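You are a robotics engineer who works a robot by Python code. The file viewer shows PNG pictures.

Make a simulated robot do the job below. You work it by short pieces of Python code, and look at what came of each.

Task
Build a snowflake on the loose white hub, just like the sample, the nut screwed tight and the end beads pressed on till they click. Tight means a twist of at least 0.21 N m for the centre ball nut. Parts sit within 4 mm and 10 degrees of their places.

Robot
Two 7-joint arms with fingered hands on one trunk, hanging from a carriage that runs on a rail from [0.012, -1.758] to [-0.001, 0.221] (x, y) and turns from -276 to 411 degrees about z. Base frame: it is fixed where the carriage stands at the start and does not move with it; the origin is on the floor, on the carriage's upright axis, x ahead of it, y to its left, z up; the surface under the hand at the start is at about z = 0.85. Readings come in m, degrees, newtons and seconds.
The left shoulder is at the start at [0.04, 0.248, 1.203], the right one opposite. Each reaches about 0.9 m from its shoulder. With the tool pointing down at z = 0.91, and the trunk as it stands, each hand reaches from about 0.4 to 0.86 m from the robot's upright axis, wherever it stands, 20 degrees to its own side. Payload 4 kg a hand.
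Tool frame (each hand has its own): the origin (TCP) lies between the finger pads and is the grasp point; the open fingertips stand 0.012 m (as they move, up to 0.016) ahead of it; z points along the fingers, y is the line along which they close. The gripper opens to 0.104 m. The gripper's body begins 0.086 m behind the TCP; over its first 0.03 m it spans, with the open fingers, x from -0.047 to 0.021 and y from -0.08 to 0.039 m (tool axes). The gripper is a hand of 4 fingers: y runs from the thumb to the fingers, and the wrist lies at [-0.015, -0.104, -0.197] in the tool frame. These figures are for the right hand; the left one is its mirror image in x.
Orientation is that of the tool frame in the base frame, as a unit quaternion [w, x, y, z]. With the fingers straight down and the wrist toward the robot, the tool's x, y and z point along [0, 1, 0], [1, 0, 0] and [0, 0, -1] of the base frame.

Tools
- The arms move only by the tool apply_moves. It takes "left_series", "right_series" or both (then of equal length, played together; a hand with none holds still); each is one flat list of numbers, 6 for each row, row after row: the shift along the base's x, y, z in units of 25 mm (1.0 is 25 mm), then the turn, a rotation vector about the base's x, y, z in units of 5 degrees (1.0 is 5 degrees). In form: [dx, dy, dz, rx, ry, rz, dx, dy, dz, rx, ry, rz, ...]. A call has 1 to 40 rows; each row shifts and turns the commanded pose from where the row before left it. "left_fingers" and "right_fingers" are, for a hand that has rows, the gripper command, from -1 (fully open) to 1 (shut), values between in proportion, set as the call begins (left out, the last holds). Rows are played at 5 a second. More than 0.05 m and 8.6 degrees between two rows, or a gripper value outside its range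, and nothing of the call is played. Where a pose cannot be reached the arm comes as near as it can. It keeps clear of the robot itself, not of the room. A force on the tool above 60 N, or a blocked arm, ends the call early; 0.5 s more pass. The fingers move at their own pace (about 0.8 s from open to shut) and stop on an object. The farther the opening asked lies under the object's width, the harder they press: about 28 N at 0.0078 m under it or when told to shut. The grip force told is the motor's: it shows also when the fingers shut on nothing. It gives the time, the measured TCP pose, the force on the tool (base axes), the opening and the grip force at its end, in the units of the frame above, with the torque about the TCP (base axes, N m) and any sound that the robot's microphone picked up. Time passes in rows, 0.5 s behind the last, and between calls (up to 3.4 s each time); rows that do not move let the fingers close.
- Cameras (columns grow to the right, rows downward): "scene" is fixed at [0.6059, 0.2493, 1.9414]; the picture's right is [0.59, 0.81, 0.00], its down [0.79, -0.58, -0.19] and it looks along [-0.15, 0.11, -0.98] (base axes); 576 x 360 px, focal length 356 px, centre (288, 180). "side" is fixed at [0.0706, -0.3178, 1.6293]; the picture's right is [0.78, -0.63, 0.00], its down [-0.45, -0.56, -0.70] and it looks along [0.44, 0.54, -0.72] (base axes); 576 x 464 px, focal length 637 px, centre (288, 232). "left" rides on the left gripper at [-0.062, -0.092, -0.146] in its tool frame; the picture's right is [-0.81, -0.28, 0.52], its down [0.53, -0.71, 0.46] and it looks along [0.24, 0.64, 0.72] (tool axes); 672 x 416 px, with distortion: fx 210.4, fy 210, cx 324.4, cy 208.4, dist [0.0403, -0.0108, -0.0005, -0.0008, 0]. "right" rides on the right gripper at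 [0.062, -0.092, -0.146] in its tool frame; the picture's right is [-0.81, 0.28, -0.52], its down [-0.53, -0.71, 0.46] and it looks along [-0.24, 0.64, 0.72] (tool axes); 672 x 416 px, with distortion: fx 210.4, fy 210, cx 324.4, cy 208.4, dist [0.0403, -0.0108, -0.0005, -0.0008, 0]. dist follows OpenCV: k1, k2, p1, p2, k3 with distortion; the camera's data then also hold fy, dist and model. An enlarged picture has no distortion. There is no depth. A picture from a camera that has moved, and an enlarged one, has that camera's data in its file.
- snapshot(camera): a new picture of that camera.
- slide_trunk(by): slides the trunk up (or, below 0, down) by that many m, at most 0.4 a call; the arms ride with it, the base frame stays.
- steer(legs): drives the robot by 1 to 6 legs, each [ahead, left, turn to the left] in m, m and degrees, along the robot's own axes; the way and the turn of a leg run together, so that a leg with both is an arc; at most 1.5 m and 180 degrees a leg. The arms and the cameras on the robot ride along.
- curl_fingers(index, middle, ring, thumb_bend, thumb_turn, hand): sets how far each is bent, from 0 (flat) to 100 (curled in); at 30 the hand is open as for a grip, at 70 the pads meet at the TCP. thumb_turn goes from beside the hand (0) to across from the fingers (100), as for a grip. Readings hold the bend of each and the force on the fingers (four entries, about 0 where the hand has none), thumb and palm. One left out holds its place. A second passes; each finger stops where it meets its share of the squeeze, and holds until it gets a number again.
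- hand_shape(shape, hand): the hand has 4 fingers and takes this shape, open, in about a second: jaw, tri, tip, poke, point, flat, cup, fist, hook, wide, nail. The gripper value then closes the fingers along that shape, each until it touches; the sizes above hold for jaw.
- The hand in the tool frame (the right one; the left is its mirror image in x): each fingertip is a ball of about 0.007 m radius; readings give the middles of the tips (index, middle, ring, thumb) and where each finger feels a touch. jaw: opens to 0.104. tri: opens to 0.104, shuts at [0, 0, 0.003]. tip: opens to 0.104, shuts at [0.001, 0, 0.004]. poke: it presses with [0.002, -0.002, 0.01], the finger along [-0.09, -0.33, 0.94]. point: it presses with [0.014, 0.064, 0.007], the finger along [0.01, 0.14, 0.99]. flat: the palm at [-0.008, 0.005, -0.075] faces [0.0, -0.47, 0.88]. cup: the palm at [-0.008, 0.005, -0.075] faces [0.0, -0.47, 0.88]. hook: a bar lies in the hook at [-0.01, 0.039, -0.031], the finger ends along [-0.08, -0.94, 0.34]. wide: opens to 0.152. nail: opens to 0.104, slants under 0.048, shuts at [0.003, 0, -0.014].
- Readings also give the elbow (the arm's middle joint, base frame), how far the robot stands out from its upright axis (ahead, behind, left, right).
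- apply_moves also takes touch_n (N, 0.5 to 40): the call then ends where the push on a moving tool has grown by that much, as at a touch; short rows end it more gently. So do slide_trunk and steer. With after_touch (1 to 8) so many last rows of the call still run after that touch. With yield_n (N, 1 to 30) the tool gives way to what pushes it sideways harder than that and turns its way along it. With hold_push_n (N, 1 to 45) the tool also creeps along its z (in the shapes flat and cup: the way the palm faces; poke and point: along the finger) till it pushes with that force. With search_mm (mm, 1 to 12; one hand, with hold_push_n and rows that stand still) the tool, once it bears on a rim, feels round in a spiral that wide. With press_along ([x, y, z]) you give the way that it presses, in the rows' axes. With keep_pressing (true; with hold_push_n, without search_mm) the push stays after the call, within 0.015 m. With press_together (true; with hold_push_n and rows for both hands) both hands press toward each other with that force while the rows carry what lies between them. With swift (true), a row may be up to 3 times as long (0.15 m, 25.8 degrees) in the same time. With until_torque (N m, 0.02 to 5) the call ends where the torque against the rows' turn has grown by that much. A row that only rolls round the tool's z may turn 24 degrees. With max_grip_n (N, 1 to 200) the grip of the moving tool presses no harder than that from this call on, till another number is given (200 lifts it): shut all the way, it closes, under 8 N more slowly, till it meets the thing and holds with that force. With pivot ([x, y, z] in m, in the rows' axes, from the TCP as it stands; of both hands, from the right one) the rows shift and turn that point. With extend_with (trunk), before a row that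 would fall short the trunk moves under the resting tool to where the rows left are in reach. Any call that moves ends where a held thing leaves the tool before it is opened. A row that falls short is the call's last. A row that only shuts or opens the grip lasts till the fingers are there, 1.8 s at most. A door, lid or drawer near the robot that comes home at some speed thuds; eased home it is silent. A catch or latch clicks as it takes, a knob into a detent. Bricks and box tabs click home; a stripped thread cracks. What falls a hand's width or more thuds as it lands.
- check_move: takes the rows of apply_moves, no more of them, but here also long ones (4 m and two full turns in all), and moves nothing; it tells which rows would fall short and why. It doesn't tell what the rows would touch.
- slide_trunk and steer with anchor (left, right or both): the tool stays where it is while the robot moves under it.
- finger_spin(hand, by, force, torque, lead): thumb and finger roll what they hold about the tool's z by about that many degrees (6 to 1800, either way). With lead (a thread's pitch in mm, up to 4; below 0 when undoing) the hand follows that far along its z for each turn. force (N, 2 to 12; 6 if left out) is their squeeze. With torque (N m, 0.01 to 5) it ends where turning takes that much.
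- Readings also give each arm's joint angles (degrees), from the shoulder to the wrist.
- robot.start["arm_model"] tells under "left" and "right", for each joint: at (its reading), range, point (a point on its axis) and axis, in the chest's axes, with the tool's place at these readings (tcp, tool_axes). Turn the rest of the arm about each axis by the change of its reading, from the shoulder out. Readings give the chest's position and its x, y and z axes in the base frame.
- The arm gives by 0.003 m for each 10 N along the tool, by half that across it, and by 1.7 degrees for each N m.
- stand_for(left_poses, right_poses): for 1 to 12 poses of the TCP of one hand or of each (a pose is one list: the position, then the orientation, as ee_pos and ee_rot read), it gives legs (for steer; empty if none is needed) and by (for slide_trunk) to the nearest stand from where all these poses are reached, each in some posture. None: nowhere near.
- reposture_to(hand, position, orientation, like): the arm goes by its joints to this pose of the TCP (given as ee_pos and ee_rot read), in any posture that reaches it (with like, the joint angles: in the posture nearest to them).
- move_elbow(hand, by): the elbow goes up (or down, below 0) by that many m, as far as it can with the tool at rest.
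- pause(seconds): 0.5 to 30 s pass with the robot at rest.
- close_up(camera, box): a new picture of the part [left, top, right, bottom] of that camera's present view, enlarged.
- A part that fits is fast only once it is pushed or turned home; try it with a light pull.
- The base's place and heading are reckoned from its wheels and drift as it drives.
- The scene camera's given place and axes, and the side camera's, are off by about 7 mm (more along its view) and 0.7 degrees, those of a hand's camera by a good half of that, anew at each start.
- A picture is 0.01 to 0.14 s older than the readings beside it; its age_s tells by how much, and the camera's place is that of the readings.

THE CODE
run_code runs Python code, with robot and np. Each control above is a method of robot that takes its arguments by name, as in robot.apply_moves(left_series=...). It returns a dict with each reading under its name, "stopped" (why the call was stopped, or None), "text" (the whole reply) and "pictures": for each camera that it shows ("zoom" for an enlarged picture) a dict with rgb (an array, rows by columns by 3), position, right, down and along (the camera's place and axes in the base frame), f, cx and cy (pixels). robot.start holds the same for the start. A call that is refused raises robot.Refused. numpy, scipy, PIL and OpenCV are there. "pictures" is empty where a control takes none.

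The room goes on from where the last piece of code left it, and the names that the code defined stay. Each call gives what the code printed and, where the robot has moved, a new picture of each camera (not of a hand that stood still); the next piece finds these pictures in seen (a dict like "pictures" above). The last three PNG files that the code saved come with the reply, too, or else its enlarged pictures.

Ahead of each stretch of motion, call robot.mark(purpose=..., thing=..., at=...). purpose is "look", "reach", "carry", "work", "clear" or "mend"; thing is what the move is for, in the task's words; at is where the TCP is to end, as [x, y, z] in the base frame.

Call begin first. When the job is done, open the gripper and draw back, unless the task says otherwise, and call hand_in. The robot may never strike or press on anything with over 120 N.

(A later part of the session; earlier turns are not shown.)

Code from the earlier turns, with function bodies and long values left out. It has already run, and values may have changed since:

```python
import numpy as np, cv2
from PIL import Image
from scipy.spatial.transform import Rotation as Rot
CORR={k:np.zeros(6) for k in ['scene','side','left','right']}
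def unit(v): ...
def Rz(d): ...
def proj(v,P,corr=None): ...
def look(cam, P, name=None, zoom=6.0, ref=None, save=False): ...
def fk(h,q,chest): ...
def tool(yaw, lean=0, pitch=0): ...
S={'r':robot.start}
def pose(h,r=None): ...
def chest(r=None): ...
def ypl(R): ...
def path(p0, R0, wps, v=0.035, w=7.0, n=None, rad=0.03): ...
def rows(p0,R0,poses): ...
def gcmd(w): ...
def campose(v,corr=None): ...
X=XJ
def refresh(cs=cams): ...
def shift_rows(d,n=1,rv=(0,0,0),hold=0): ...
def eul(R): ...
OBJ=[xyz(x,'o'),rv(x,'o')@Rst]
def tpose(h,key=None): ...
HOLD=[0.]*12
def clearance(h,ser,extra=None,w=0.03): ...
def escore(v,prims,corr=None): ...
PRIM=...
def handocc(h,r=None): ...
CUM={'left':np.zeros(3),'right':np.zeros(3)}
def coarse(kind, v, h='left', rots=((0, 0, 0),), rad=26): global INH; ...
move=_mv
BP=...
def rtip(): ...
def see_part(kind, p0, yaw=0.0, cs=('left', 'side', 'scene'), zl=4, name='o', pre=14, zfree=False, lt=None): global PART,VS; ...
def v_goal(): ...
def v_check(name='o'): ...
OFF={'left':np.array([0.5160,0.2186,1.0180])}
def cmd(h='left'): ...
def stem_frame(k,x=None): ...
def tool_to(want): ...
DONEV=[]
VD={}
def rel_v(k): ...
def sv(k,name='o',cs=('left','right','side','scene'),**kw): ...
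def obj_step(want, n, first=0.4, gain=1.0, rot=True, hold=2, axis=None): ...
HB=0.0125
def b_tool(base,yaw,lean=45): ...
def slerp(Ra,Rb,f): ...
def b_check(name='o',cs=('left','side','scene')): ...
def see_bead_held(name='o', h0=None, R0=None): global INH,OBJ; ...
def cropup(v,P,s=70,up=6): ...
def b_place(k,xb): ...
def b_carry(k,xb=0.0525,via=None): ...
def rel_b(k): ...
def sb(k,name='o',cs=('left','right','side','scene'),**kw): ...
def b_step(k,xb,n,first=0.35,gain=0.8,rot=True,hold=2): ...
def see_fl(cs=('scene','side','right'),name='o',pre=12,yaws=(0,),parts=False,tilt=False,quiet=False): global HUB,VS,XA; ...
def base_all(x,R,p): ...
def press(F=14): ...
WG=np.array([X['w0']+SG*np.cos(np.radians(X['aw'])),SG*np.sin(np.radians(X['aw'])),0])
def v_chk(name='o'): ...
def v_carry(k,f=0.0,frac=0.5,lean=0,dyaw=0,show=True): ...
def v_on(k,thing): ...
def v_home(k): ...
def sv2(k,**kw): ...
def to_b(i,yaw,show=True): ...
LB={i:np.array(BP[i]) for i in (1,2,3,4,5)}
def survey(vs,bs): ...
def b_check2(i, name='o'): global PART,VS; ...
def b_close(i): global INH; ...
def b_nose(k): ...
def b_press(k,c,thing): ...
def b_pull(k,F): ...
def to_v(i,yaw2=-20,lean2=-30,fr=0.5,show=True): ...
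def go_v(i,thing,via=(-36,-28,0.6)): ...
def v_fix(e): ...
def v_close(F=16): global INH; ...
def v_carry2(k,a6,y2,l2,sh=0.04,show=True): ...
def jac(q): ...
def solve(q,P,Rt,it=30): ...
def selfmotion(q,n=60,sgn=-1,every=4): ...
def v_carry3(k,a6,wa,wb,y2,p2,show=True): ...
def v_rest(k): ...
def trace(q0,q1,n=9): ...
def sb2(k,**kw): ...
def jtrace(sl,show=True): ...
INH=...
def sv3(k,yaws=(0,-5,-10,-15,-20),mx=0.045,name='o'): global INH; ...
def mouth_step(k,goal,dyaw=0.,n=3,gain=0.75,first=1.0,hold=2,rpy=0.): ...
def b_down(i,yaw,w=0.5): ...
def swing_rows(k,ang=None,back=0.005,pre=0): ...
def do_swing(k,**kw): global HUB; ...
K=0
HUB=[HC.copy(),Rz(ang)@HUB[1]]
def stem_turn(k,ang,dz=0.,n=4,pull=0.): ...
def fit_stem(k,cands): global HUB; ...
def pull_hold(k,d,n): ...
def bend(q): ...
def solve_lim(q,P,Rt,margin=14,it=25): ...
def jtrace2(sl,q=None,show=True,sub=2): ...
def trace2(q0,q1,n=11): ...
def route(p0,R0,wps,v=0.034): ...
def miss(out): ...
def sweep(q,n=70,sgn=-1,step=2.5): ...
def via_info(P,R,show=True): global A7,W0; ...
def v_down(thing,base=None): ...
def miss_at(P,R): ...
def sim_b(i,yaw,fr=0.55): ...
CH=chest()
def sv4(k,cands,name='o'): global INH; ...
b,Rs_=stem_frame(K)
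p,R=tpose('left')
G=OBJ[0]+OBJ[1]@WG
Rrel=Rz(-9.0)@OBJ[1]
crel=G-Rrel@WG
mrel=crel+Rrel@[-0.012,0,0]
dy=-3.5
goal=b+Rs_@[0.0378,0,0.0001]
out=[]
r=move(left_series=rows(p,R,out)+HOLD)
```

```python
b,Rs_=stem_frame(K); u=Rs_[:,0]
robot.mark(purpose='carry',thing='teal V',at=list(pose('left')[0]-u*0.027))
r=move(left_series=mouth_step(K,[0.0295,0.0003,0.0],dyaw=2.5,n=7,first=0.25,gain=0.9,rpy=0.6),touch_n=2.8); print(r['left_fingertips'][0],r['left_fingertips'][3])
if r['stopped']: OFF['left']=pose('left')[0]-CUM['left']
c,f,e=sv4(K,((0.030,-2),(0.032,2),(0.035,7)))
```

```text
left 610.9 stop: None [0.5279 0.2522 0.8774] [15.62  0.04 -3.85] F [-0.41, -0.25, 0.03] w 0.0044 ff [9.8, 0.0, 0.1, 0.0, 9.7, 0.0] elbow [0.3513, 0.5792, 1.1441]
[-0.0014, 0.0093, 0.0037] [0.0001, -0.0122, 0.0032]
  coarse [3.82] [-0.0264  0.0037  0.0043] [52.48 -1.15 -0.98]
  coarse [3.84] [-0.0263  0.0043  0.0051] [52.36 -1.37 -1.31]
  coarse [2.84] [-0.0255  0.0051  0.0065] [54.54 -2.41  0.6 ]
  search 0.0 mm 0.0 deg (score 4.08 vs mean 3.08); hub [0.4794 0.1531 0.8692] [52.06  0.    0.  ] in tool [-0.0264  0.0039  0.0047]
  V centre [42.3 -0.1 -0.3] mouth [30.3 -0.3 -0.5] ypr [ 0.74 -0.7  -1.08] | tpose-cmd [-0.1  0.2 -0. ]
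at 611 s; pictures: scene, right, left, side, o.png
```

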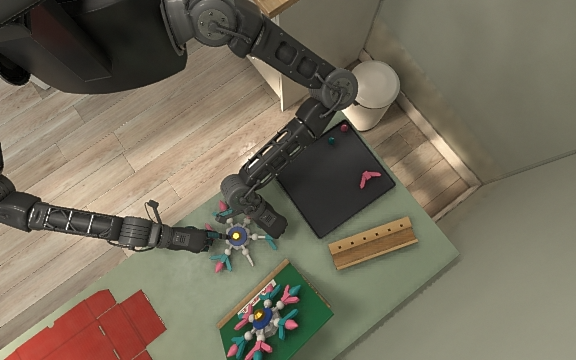

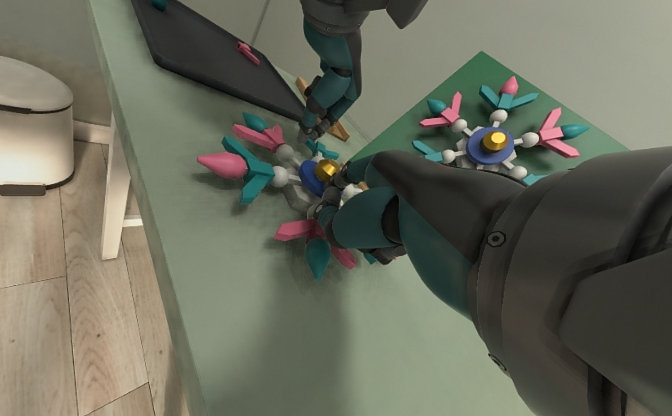

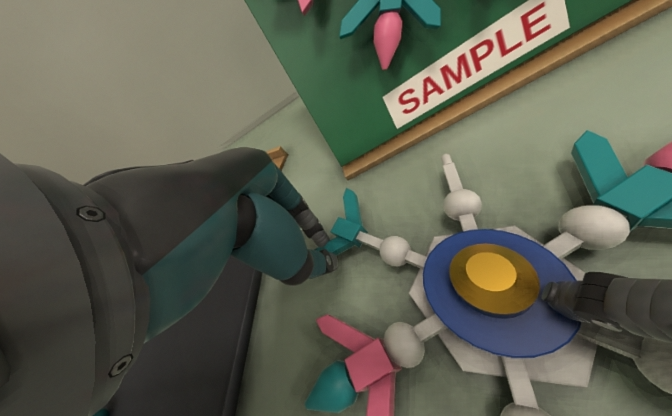

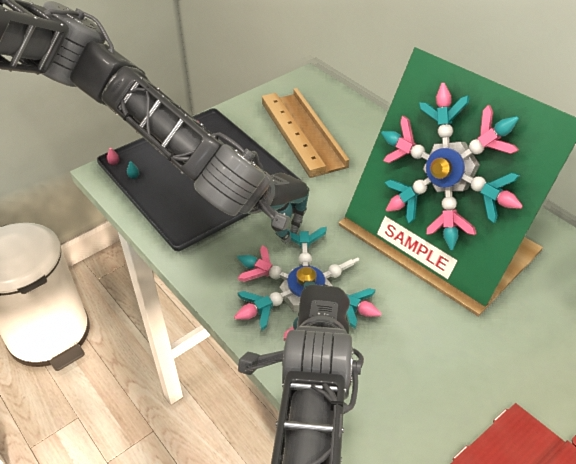

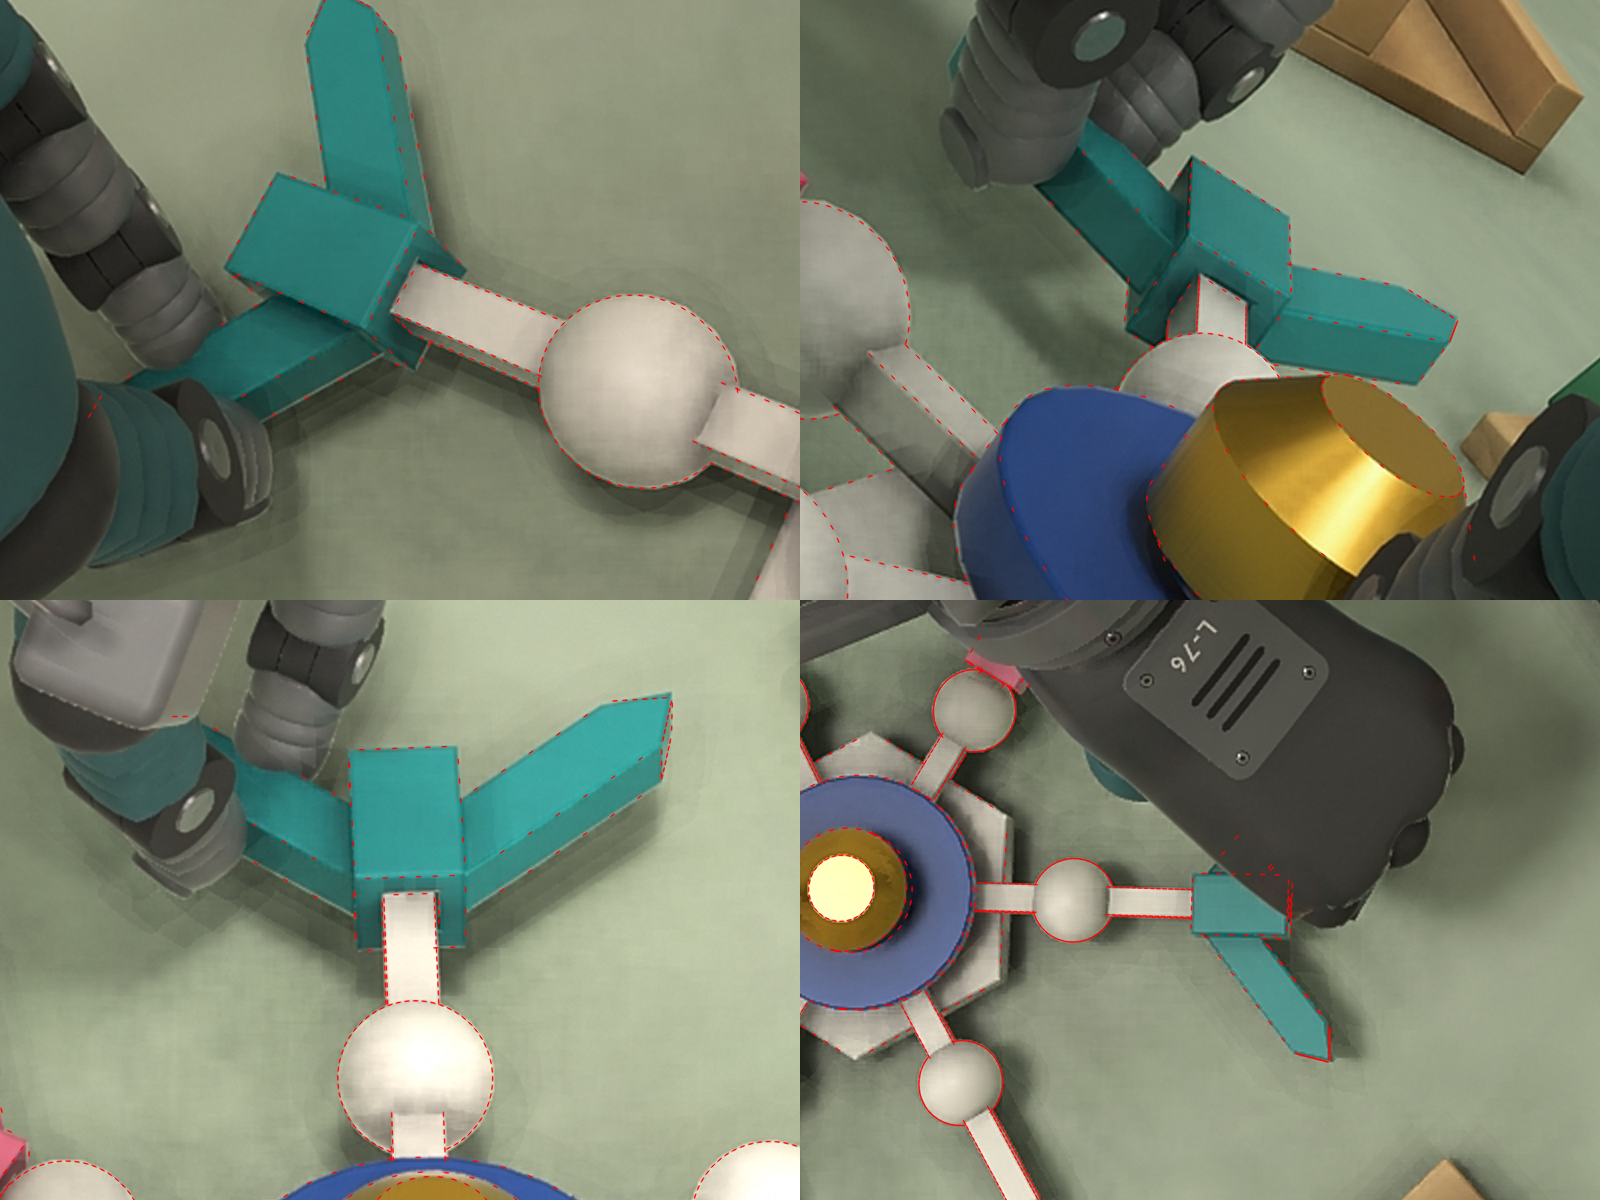

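```python
def v_home2(k,dyaw=-1.2):
    b,Rs_=stem_frame(k); p,R=tpose('left'); m0=OBJ[0]+OBJ[1]@[-0.012,0,0]; f=Rs_.T@(m0-b); d=np.array([0.0091,0.0003,0.0001])-f; out=[]
    for t,g in zip((0.04,0.12,0.24,0.40,0.58,0.76,0.88,0.95,1.0),(0.5,1,1,1,1,1,1,1,1)):
        G=Rz(dyaw*g); out.append((m0+Rs_@[d[0]*t,d[1]*g,d[2]*g]+G@(p-m0),G@R))
    r=move(left_series=rows(p,R,out)+[0.]*12,touch_n=3.0); print(r['left_fingertips'][0],r['left_fingertips'][3])
    if r['stopped']: OFF['left']=pose('left')[0]-CUM['left']
    return sv2(k)
c,f,e=v_home2(K)
```

```text
left 613.7 stop: None [0.5145 0.2364 0.8775] [14.64  0.2  -4.19] F [0.29, -0.53, 0.3] w 0.0044 ff [9.7, 0.0, 0.0, 0.0, 9.7, 0.0] elbow [0.35, 0.5658, 1.1317]
[-0.0014, 0.0093, 0.0037] [0.0001, -0.0122, 0.0032]
  coarse [3.9  3.53 2.63] [-0.026   0.0044  0.0042] [51.93 -1.54 -0.8 ]
  search 0.0 mm 0.0 deg (score 4.12 vs mean 3.13); hub [0.4792 0.1531 0.8692] [52.54  0.    0.  ] in tool [-0.0262  0.0043  0.004 ]
  V centre [22.1  0.3  0.1] mouth [10.1  0.3 -0.1] ypr [-0.05 -0.83 -0.7 ] | tpose-cmd [-0.5  1.  -0.8]
at 614 s; pictures: scene, left, side, o.png
```

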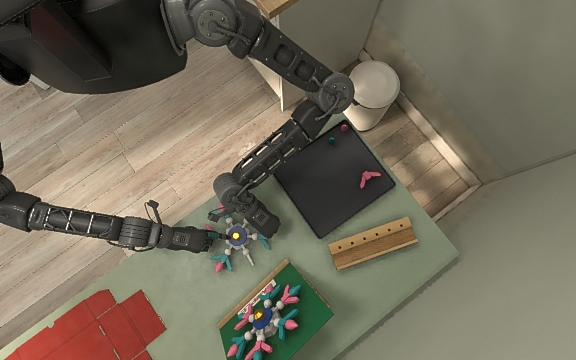

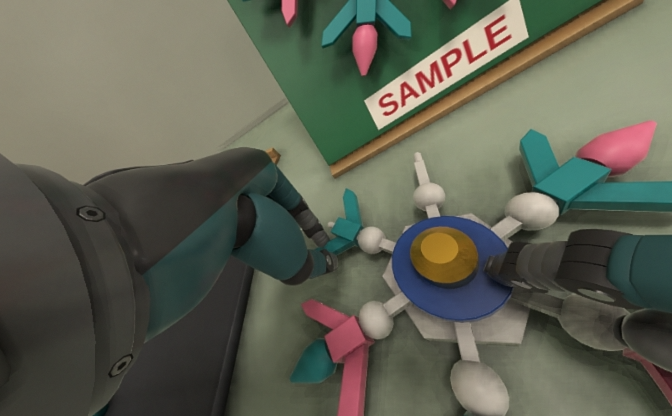

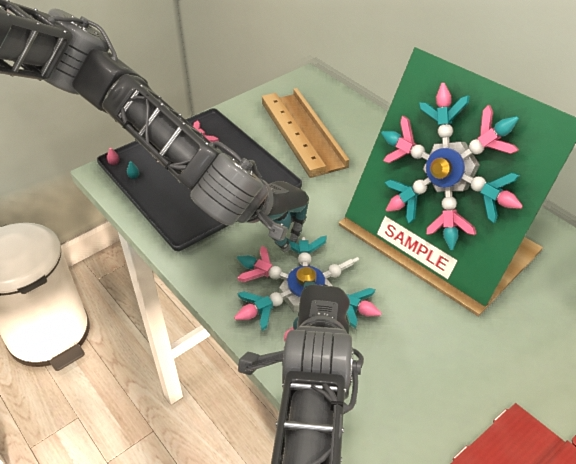

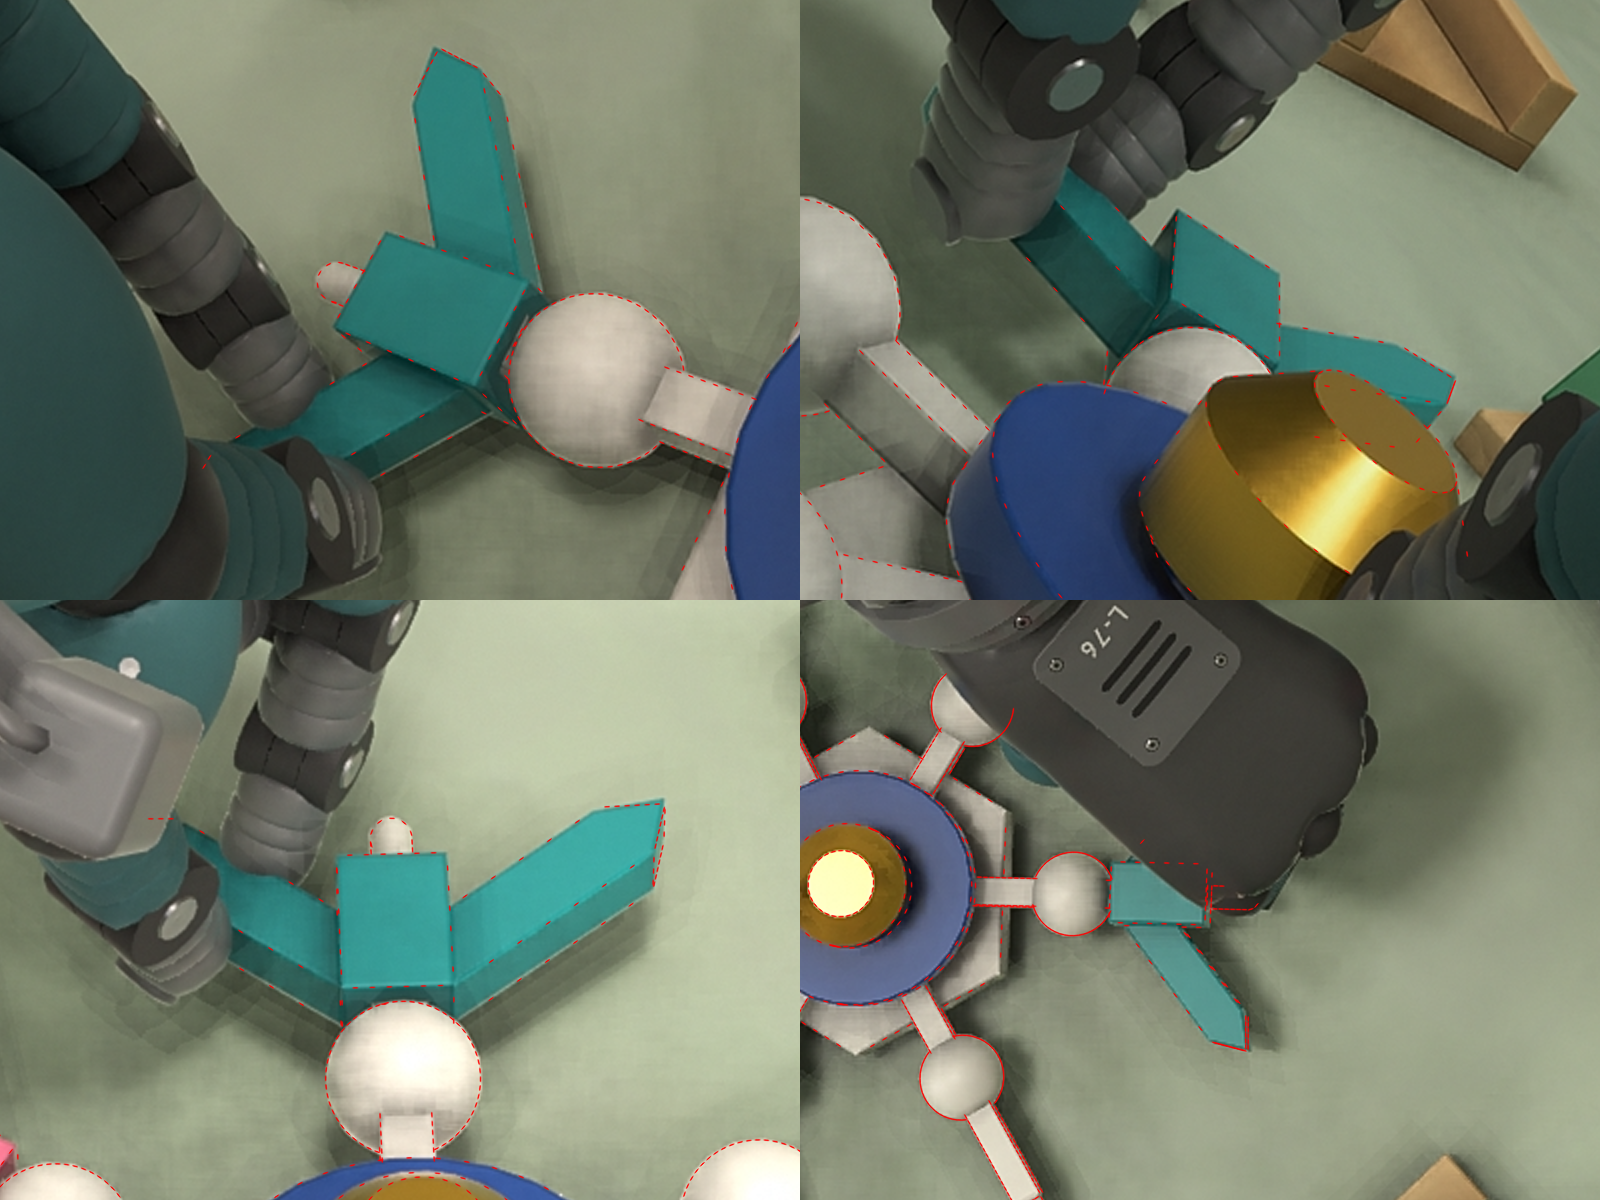

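```python
DONEV.append(K); VD[K]=c[0]
BI,BY=5,-30
sl,pb,ok=to_b(BI,BY); clearance('left',sl+shift_rows([0,0,-0.034],4),w=0.030)
# lowest pass over the teal bead
p,R=cmd(),pose('left')[1]; lo=9
for a in np.array(sl).reshape(-1,6):
    p=p+a[:3]*0.025; R=Rot.from_rotvec(np.radians(a[3:]*5)).as_matrix()@R
    for ft in ([0,0.017,0.004],[0,-0.017,0.003],[0,0.04,-0.025],[0,-0.035,-0.025]):
        q=p+R@ft; lo=min(lo,np.linalg.norm(q-(LB[4]+[0,0,0.031])))
print('nearest finger point to the teal bead top %.3f'%lo)
if ok and lo>0.022:
    robot.mark(purpose='reach',thing='pink end bead',at=list(pb))
    r=move(left_series=sl+HOLD,left_fingers=gcmd(0.019)); print(r['left_joint angles'])
    see_fl(name=None,parts=True)
    d=b_check2(BI)
```

```text
B 5 yaw -30 17 every row is in reach
 easel clearance min 0.088 (row 0 of 21); hand body above table 0.030
nearest finger point to the teal bead top 0.035
left 619.0 stop: None [0.3977 0.6237 0.905 ] [-30.06  44.91   0.18] F [0.17, 0.07, -0.05] w 0.0184 ff [0.0, 0.0, 0.0, 0.0, 0.0, 0.0] elbow [0.2614, 0.7049, 1.3785]
[9.0, 105.9, -92.5, 133.3, -38.4, -70.4, 93.9]
  hub [0.4797 0.1534 0.8692] [52.31  0.    0.  ] 
  yaw [-0.4  1.  -0.7  1.6  1.6  1.5] droop [-0.1 -0.6 -0.6  0.3 -0.3 -0.5] lift [ 0.  -0.3 -0.1 -0.1 -0.6 -0.3]
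  V {4: np.float64(21.4), 3: np.float64(21.4), 2: np.float64(21.5), 1: np.float64(21.6), 0: np.float64(21.1)} bead {4: np.float64(35.2), 3: np.float64(34.4), 2: np.float64(35.3), 1: np.float64(35.1)}
 views: le:104/0.33 le:194/0.23
  
   tleft [ 2.51 -0.38  3.35 -0.06  4.61  2.26] [0.11 0.13 0.12 0.93 0.36 0.4 ]
  bead off pinch: away from hand -1.2 along-y -0.4 up -36.3 mm | tpose-cmd [1.1 0.7 2.3]
at 619 s; pictures: scene, right, left, side, o.png
```

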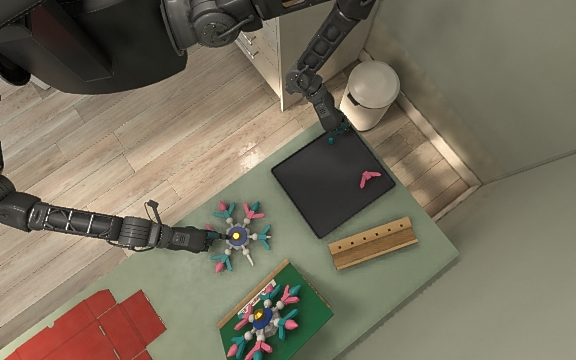

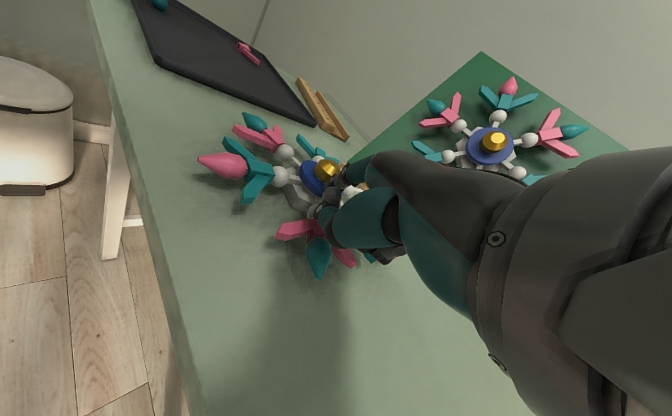

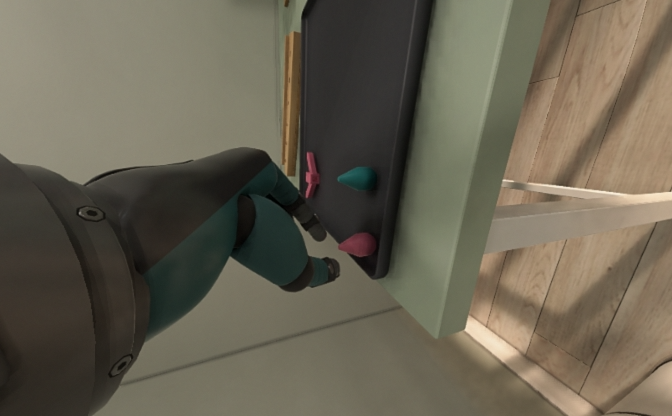

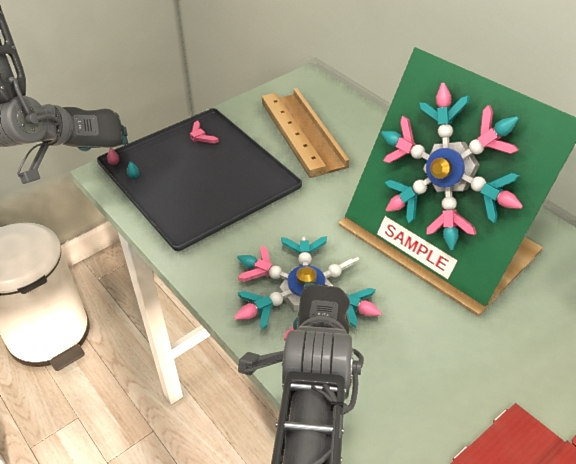

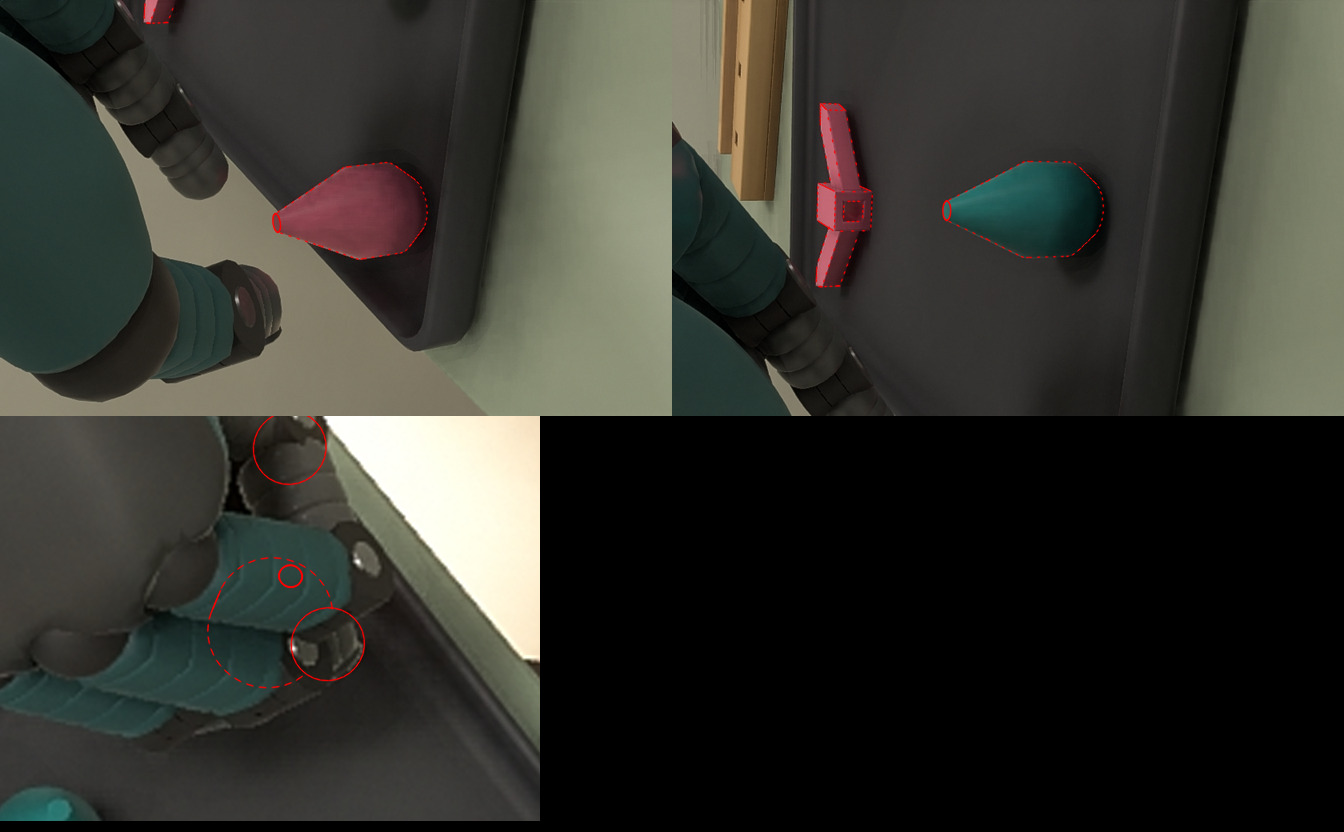

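```python
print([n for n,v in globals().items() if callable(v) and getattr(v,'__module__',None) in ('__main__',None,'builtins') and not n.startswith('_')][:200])
P=np.array([0.385,0.632,0.860])
vl=look('left',P,zoom=6); vs=look('side',P,zoom=6); vl['grp']='tleft'
from PIL import ImageDraw
def grid_over(v,pts,up=2):
    im=Image.fromarray(v['rgb']).resize((v['rgb'].shape[1]*up,v['rgb'].shape[0]*up),Image.BICUBIC); d=ImageDraw.Draw(im)
    for P_,col in pts:
        u=proj(v,np.array(P_))*up; d.ellipse([u[0]-2,u[1]-2,u[0]+2,u[1]+2],fill=col)
    return im
pts=[([x,y,0.8512],'yellow') for x in (0.365,0.37,0.375,0.38) for y in (0.60,0.61,0.62,0.63,0.64,0.65)]
grid_over(vl,pts).save('a.png'); grid_over(vs,pts).save('b.png')
```

```text
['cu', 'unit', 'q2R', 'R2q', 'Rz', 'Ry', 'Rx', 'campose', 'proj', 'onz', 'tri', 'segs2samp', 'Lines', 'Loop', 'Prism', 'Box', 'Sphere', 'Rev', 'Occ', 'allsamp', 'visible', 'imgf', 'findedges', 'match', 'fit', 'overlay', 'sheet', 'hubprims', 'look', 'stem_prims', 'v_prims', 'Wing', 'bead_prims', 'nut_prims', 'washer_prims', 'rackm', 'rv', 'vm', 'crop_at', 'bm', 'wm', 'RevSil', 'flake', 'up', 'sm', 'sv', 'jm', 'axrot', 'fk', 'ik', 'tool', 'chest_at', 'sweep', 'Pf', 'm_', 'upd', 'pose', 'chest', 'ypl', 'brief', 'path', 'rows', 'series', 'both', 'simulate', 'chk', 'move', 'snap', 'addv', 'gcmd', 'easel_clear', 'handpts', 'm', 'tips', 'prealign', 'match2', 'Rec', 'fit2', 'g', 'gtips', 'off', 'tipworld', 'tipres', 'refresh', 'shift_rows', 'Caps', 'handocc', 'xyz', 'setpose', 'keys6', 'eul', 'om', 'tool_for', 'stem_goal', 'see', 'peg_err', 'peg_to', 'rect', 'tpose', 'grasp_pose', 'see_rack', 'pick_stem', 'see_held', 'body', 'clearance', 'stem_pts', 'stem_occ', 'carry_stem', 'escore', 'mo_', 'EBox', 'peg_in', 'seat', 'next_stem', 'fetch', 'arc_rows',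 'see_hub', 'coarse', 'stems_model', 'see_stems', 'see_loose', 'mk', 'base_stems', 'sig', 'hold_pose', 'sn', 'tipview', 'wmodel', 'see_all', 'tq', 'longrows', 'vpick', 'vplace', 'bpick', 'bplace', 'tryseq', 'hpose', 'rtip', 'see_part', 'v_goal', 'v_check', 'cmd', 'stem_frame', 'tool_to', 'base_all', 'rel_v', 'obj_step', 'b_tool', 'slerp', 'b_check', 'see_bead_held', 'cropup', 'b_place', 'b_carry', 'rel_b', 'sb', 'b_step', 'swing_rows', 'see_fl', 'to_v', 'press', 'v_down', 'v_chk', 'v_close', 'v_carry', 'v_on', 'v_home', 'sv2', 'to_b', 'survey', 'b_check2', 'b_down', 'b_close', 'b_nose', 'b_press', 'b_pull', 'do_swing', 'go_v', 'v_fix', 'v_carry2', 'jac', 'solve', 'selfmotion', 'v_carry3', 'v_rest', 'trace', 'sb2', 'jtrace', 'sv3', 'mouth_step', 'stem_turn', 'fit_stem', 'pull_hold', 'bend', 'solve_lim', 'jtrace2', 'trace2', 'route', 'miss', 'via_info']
at 619 s; pictures: a.png, b.png
```

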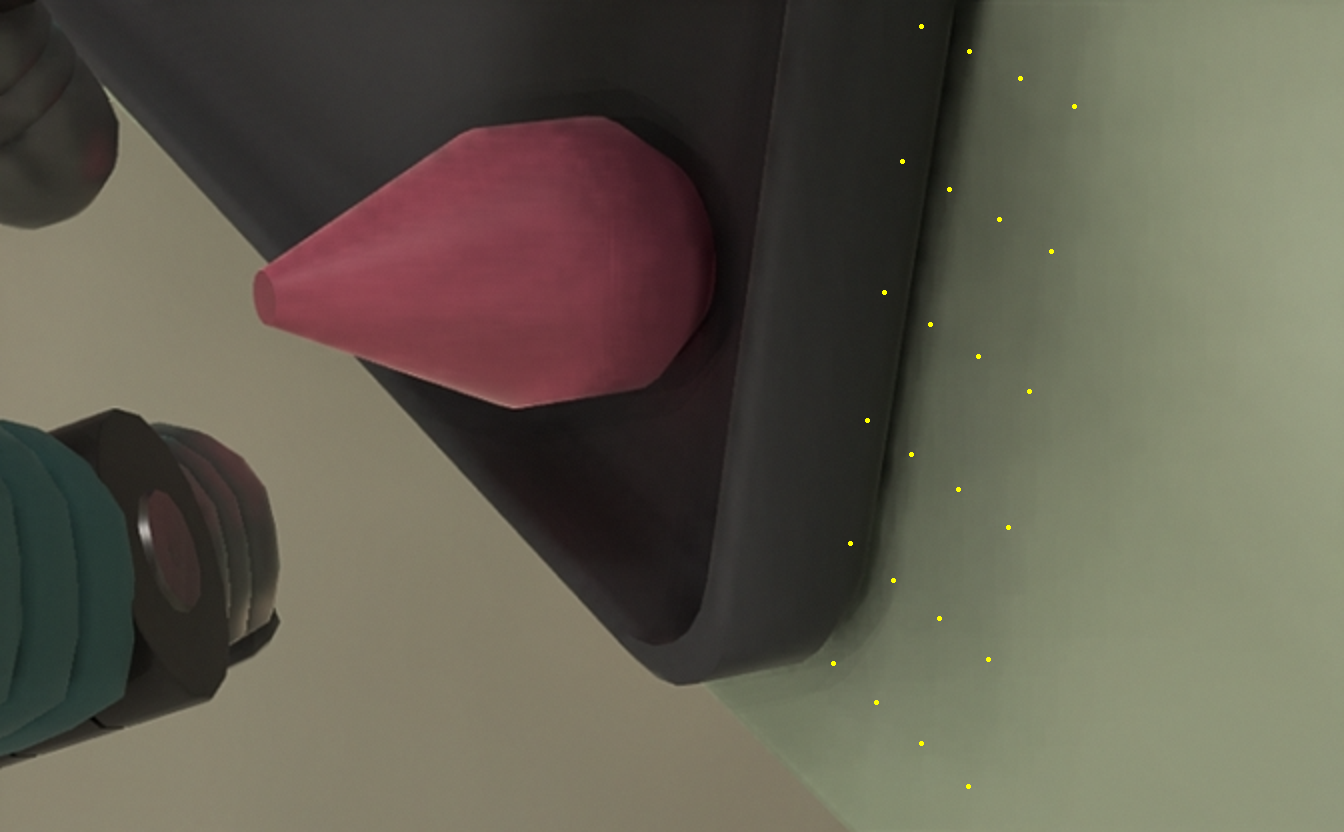

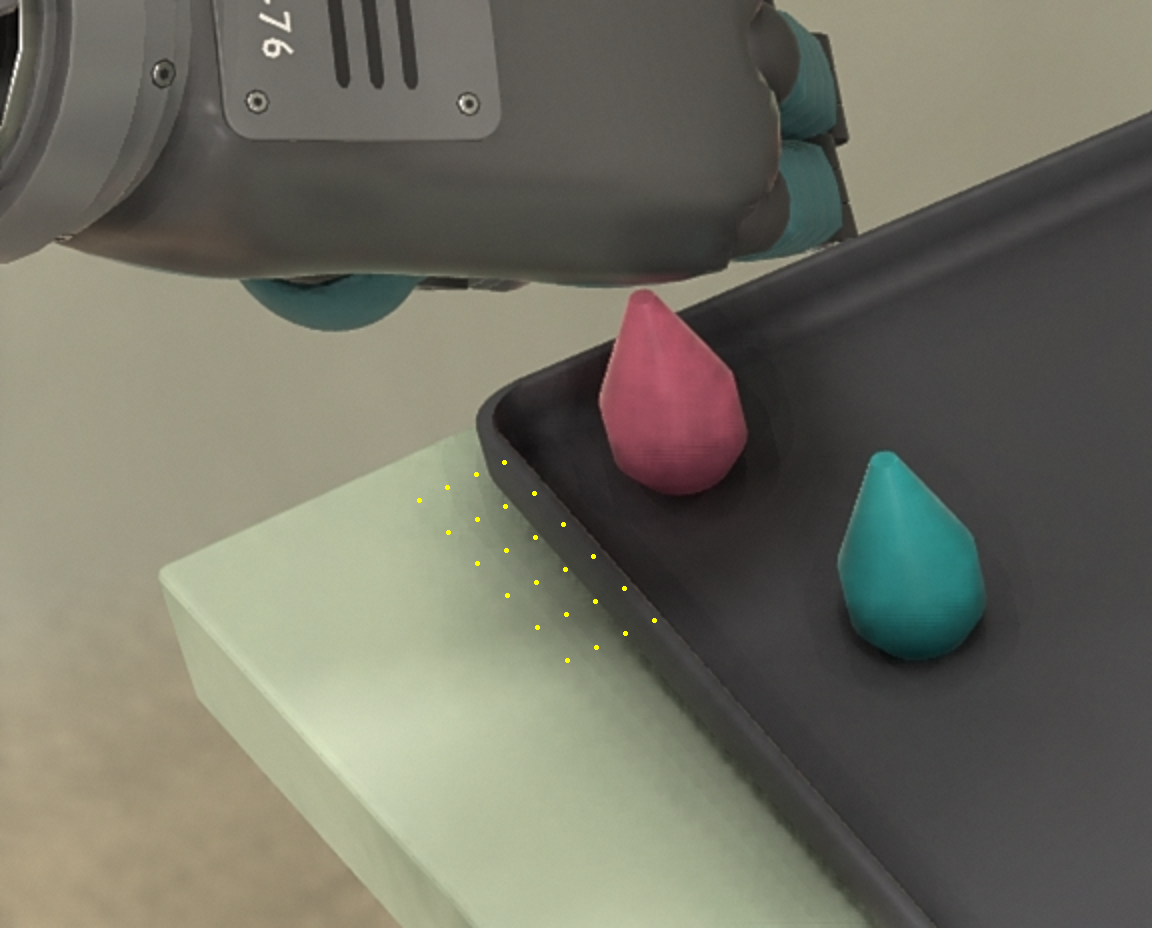

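```python
def plane(v,a,b):
    c,Rc=campose(v); ra=Rc@np.array([(a[0]/2-v['cx'])/v['f'],(a[1]/2-v['cy'])/v['f'],1]); rb=Rc@np.array([(b[0]/2-v['cx'])/v['f'],(b[1]/2-v['cy'])/v['f'],1]); n=unit(np.cross(ra,rb)); return n,n@c
n1,d1=plane(vl,(788,0),(712,560)); n2,d2=plane(vs,(510,440),(935,925))
for y in (0.60,0.62,0.64): print(np.linalg.solve(np.array([n1,n2,[0,1,0]]),[d1,d2,y]))
pb,Rb=b_tool(LB[5],-30)
for nm,t in (('thumb',[0,-0.0225,0.003]),('thumb IP',[0,-0.034,-0.018]),('index',[0,0.0225,0.004])): print(nm,pb+Rb@t)
```

```text
[0.3765 0.6    0.8652]
[0.3772 0.62   0.865 ]
[0.3778 0.64   0.8649]
thumb [0.3802 0.636  0.8692]
thumb IP [0.3628 0.6289 0.8841]
index [0.4195 0.6141 0.8685]
at 619 s; pictures: none, as the robot has not moved
```

```python
def hit(v,uv,z):
    c,Rc=campose(v); r_=Rc@np.array([(uv[0]/2-v['cx'])/v['f'],(uv[1]/2-v['cy'])/v['f'],1]); return c+r_*(z-c[2])/r_[2]
print([hit(vl,u,0.865) for u in ((625,640),(365,360),(650,645),(700,610))],[hit(vs,u,0.865) for u in ((520,378),(700,305),(520,390))])
for yw in (-42,-48,-54):
    pb,Rb=b_tool(LB[5]+[0,0,0.001],yw); th=pb+Rb@[0,-0.0208,0.003]; pip=pb+Rb@[0.002,0.0335,-0.023]
    print(yw,'thumb',th,'index joint to teal tip %.4f'%np.linalg.norm(pip-(LB[4]+[0,0,0.033])))
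```

```text
[array([0.3866, 0.6495, 0.865 ]), array([0.4298, 0.6482, 0.865 ]), array([0.3835, 0.648 , 0.865 ]), array([0.3782, 0.6418, 0.865 ])] [array([0.3861, 0.6503, 0.865 ]), array([0.4171, 0.6487, 0.865 ]), array([0.3847, 0.6475, 0.865 ])]
-42 thumb [0.3843 0.6387 0.8702] index joint to teal tip 0.0246
-48 thumb [0.3858 0.6402 0.8702] index joint to teal tip 0.0231
-54 thumb [0.3875 0.6416 0.8702] index joint to teal tip 0.0225
at 619 s; pictures: none, as the robot has not moved
```

```python
BY=-45
pb,Rb=b_tool(LB[BI]+[0,0,0.0006],BY); pt,Rt=tpose('left'); base=0.5*pt+0.5*cmd(); d=pb-base; R=pose('left')[1]
robot.mark(purpose='reach',thing='pink end bead',at=list(pb))
sl=rows(pt,R,[(pt+np.r_[d[:2]*min(1,3*f),d[2]*f],slerp(R,Rb,g)) for f,g in ((0.1,0.35),(0.25,0.75),(0.45,1),(0.65,1),(0.83,1),(0.95,1),(1.0,1))])
r=move(left_series=sl+HOLD,left_fingers=gcmd(0.0235),touch_n=3.0); print(r['left_joint angles'],r['left_fingertips'])
if r['stopped']: OFF['left']=pose('left')[0]-CUM['left']
d=b_check2(BI)
```

```text
left 621.2 stop: None [0.3982 0.6237 0.8707] [-44.71  45.2   -0.13] F [0.08, 0.15, 0.38] w 0.0212 ff [0.0, 0.1, 0.0, 0.1, 0.1, 0.0] elbow [0.2694, 0.7045, 1.3586]
[5.5, 101.9, -94.7, 124.2, -56.3, -65.6, 97.9] [[-0.0003, 0.0194, 0.0044], [0.0084, -0.0037, -0.0472], [0.025, -0.0068, -0.056], [0.0006, -0.0195, 0.0029]]
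 views: le:38/0.31 le:82/0.25
  
   tleft [ 0.23 -2.16  0.21  1.57 -4.99  2.09] [0.19 0.33 0.25 1.38 1.35 1.67]
  bead off pinch: away from hand 0.6 along-y -1.2 up -0.5 mm | tpose-cmd [ 1.  -0.9  1. ]
at 621 s; pictures: scene, right, left, side, o.png
```

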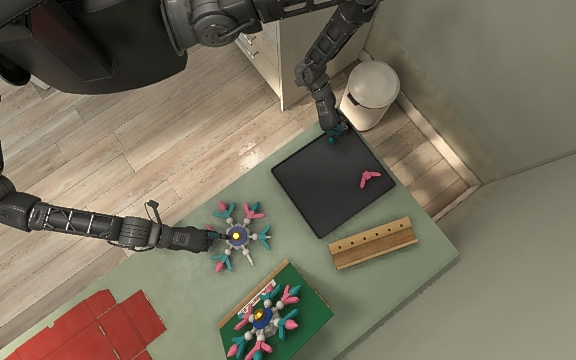

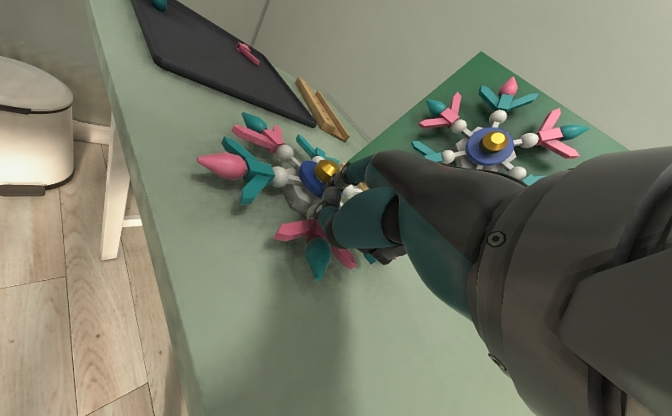

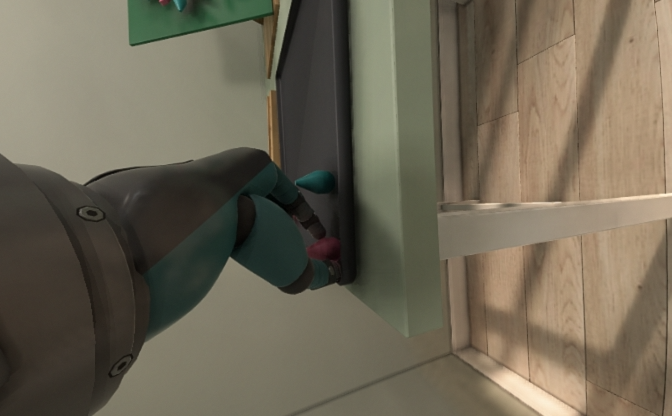

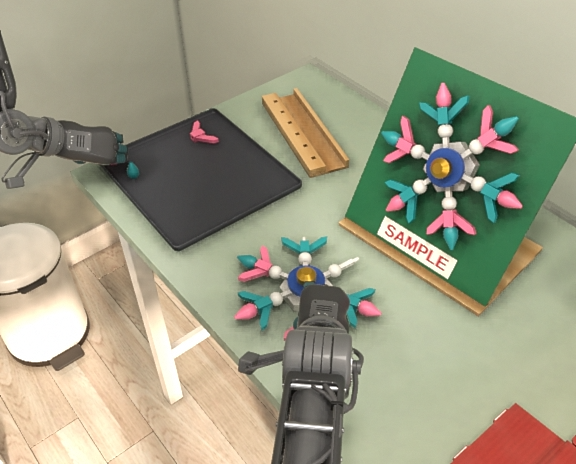

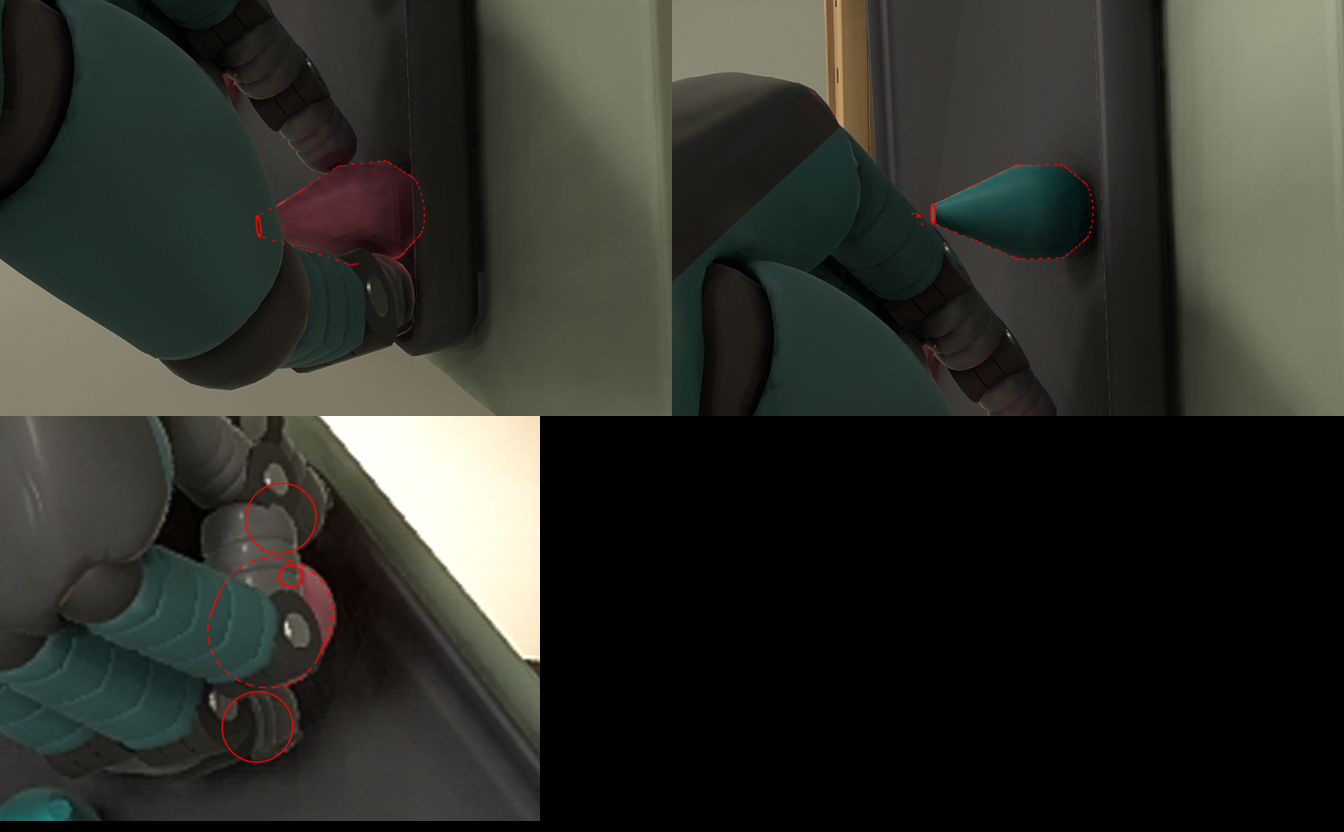

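```python
b_close(BI)
tc=S['r']['left_touch']; INH[0]=np.array([-0.0106,(tc[0][1]+tc[3][1])/2-0.001,0.0138])
def b_carry2(k,xb=0.0535,lift=0.052,fr=0.55,dv=(0,0)):
    pw,Rw,u=b_place(k,xb); p0=cmd(); R0=pose('left')[1]; m_=(p0+pw+u*0.03)/2
    sl=rows(p0,R0,path(p0,R0,[(p0+[0,0,lift],slerp(R0,Rw,0.05)),(np.r_[m_[:2]+dv,0.935],slerp(R0,Rw,fr)),(pw+u*0.03+[0,0,0.02],Rw),(pw+u*0.015,Rw),(pw,Rw)],v=0.03,w=8.0,rad=0.015))
    print(len(sl)//6,pw,ypl(Rw)); clearance('left',sl,w=0.022); print(robot.check_move(left_series=sl+shift_rows(-u*0.02,1))['text'].split('\n')[0][:120]); return sl,pw,Rw
CH=chest()
for fr in (0.55,0.75,0.35):
    sl,pw,Rw=b_carry2(K,fr=fr); jtrace(sl)
```

```text
left 622.7 stop: None [0.3981 0.6236 0.8709] [-44.71  45.2   -0.13] F [0.06, 0.37, 0.5] w 0.0131 ff [7.0, 0.1, 0.0, 0.0, 7.1, 0.0] elbow [0.2684, 0.7053, 1.3579]
[-0.0011  0.0142  0.0036] [-0.0001 -0.0162  0.0034] [[-0.0011, 0.0098, 0.0043], None, None, [-0.0002, -0.0111, 0.003]]
18 [0.5574 0.2502 0.8752] [-37.99 -44.7   -0.  ]
 easel clearance min 0.031 (row 17 of 18); hand body above table 0.012
every row is in reach
   j6 [-64 -61 -54 -45 -36 -28 -20 -12  -5   0   5  11  15  19  24  29  27  25] 
   end [-103  116   54   87   15   25  109] j4 max 134 j7 99 132
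20 [0.5574 0.2502 0.8752] [-37.99 -44.7   -0.  ]
 easel clearance min 0.031 (row 19 of 20); hand body above table 0.012
every row is in reach
   j6 [-64 -61 -55 -45 -35 -25 -15   0  13  20  24  24  24  24  24  25  27  28  26  25] 
   end [  66   67 -110   87   -1   25  120] j4 max 133 j7 99 154
19 [0.5574 0.2502 0.8752] [-37.99 -44.7   -0.  ]
 easel clearance min 0.031 (row 18 of 19); hand body above table 0.012
every row is in reach
   j6 [-64 -61 -56 -50 -45 -40 -35 -32 -28 -22 -15  -8   1   9  18  27  34  33  31] 
   end [-87 125  28  87  46  31  88] j4 max 136 j7 75 104
at 623 s; pictures: scene, left, side, pinch.png
```

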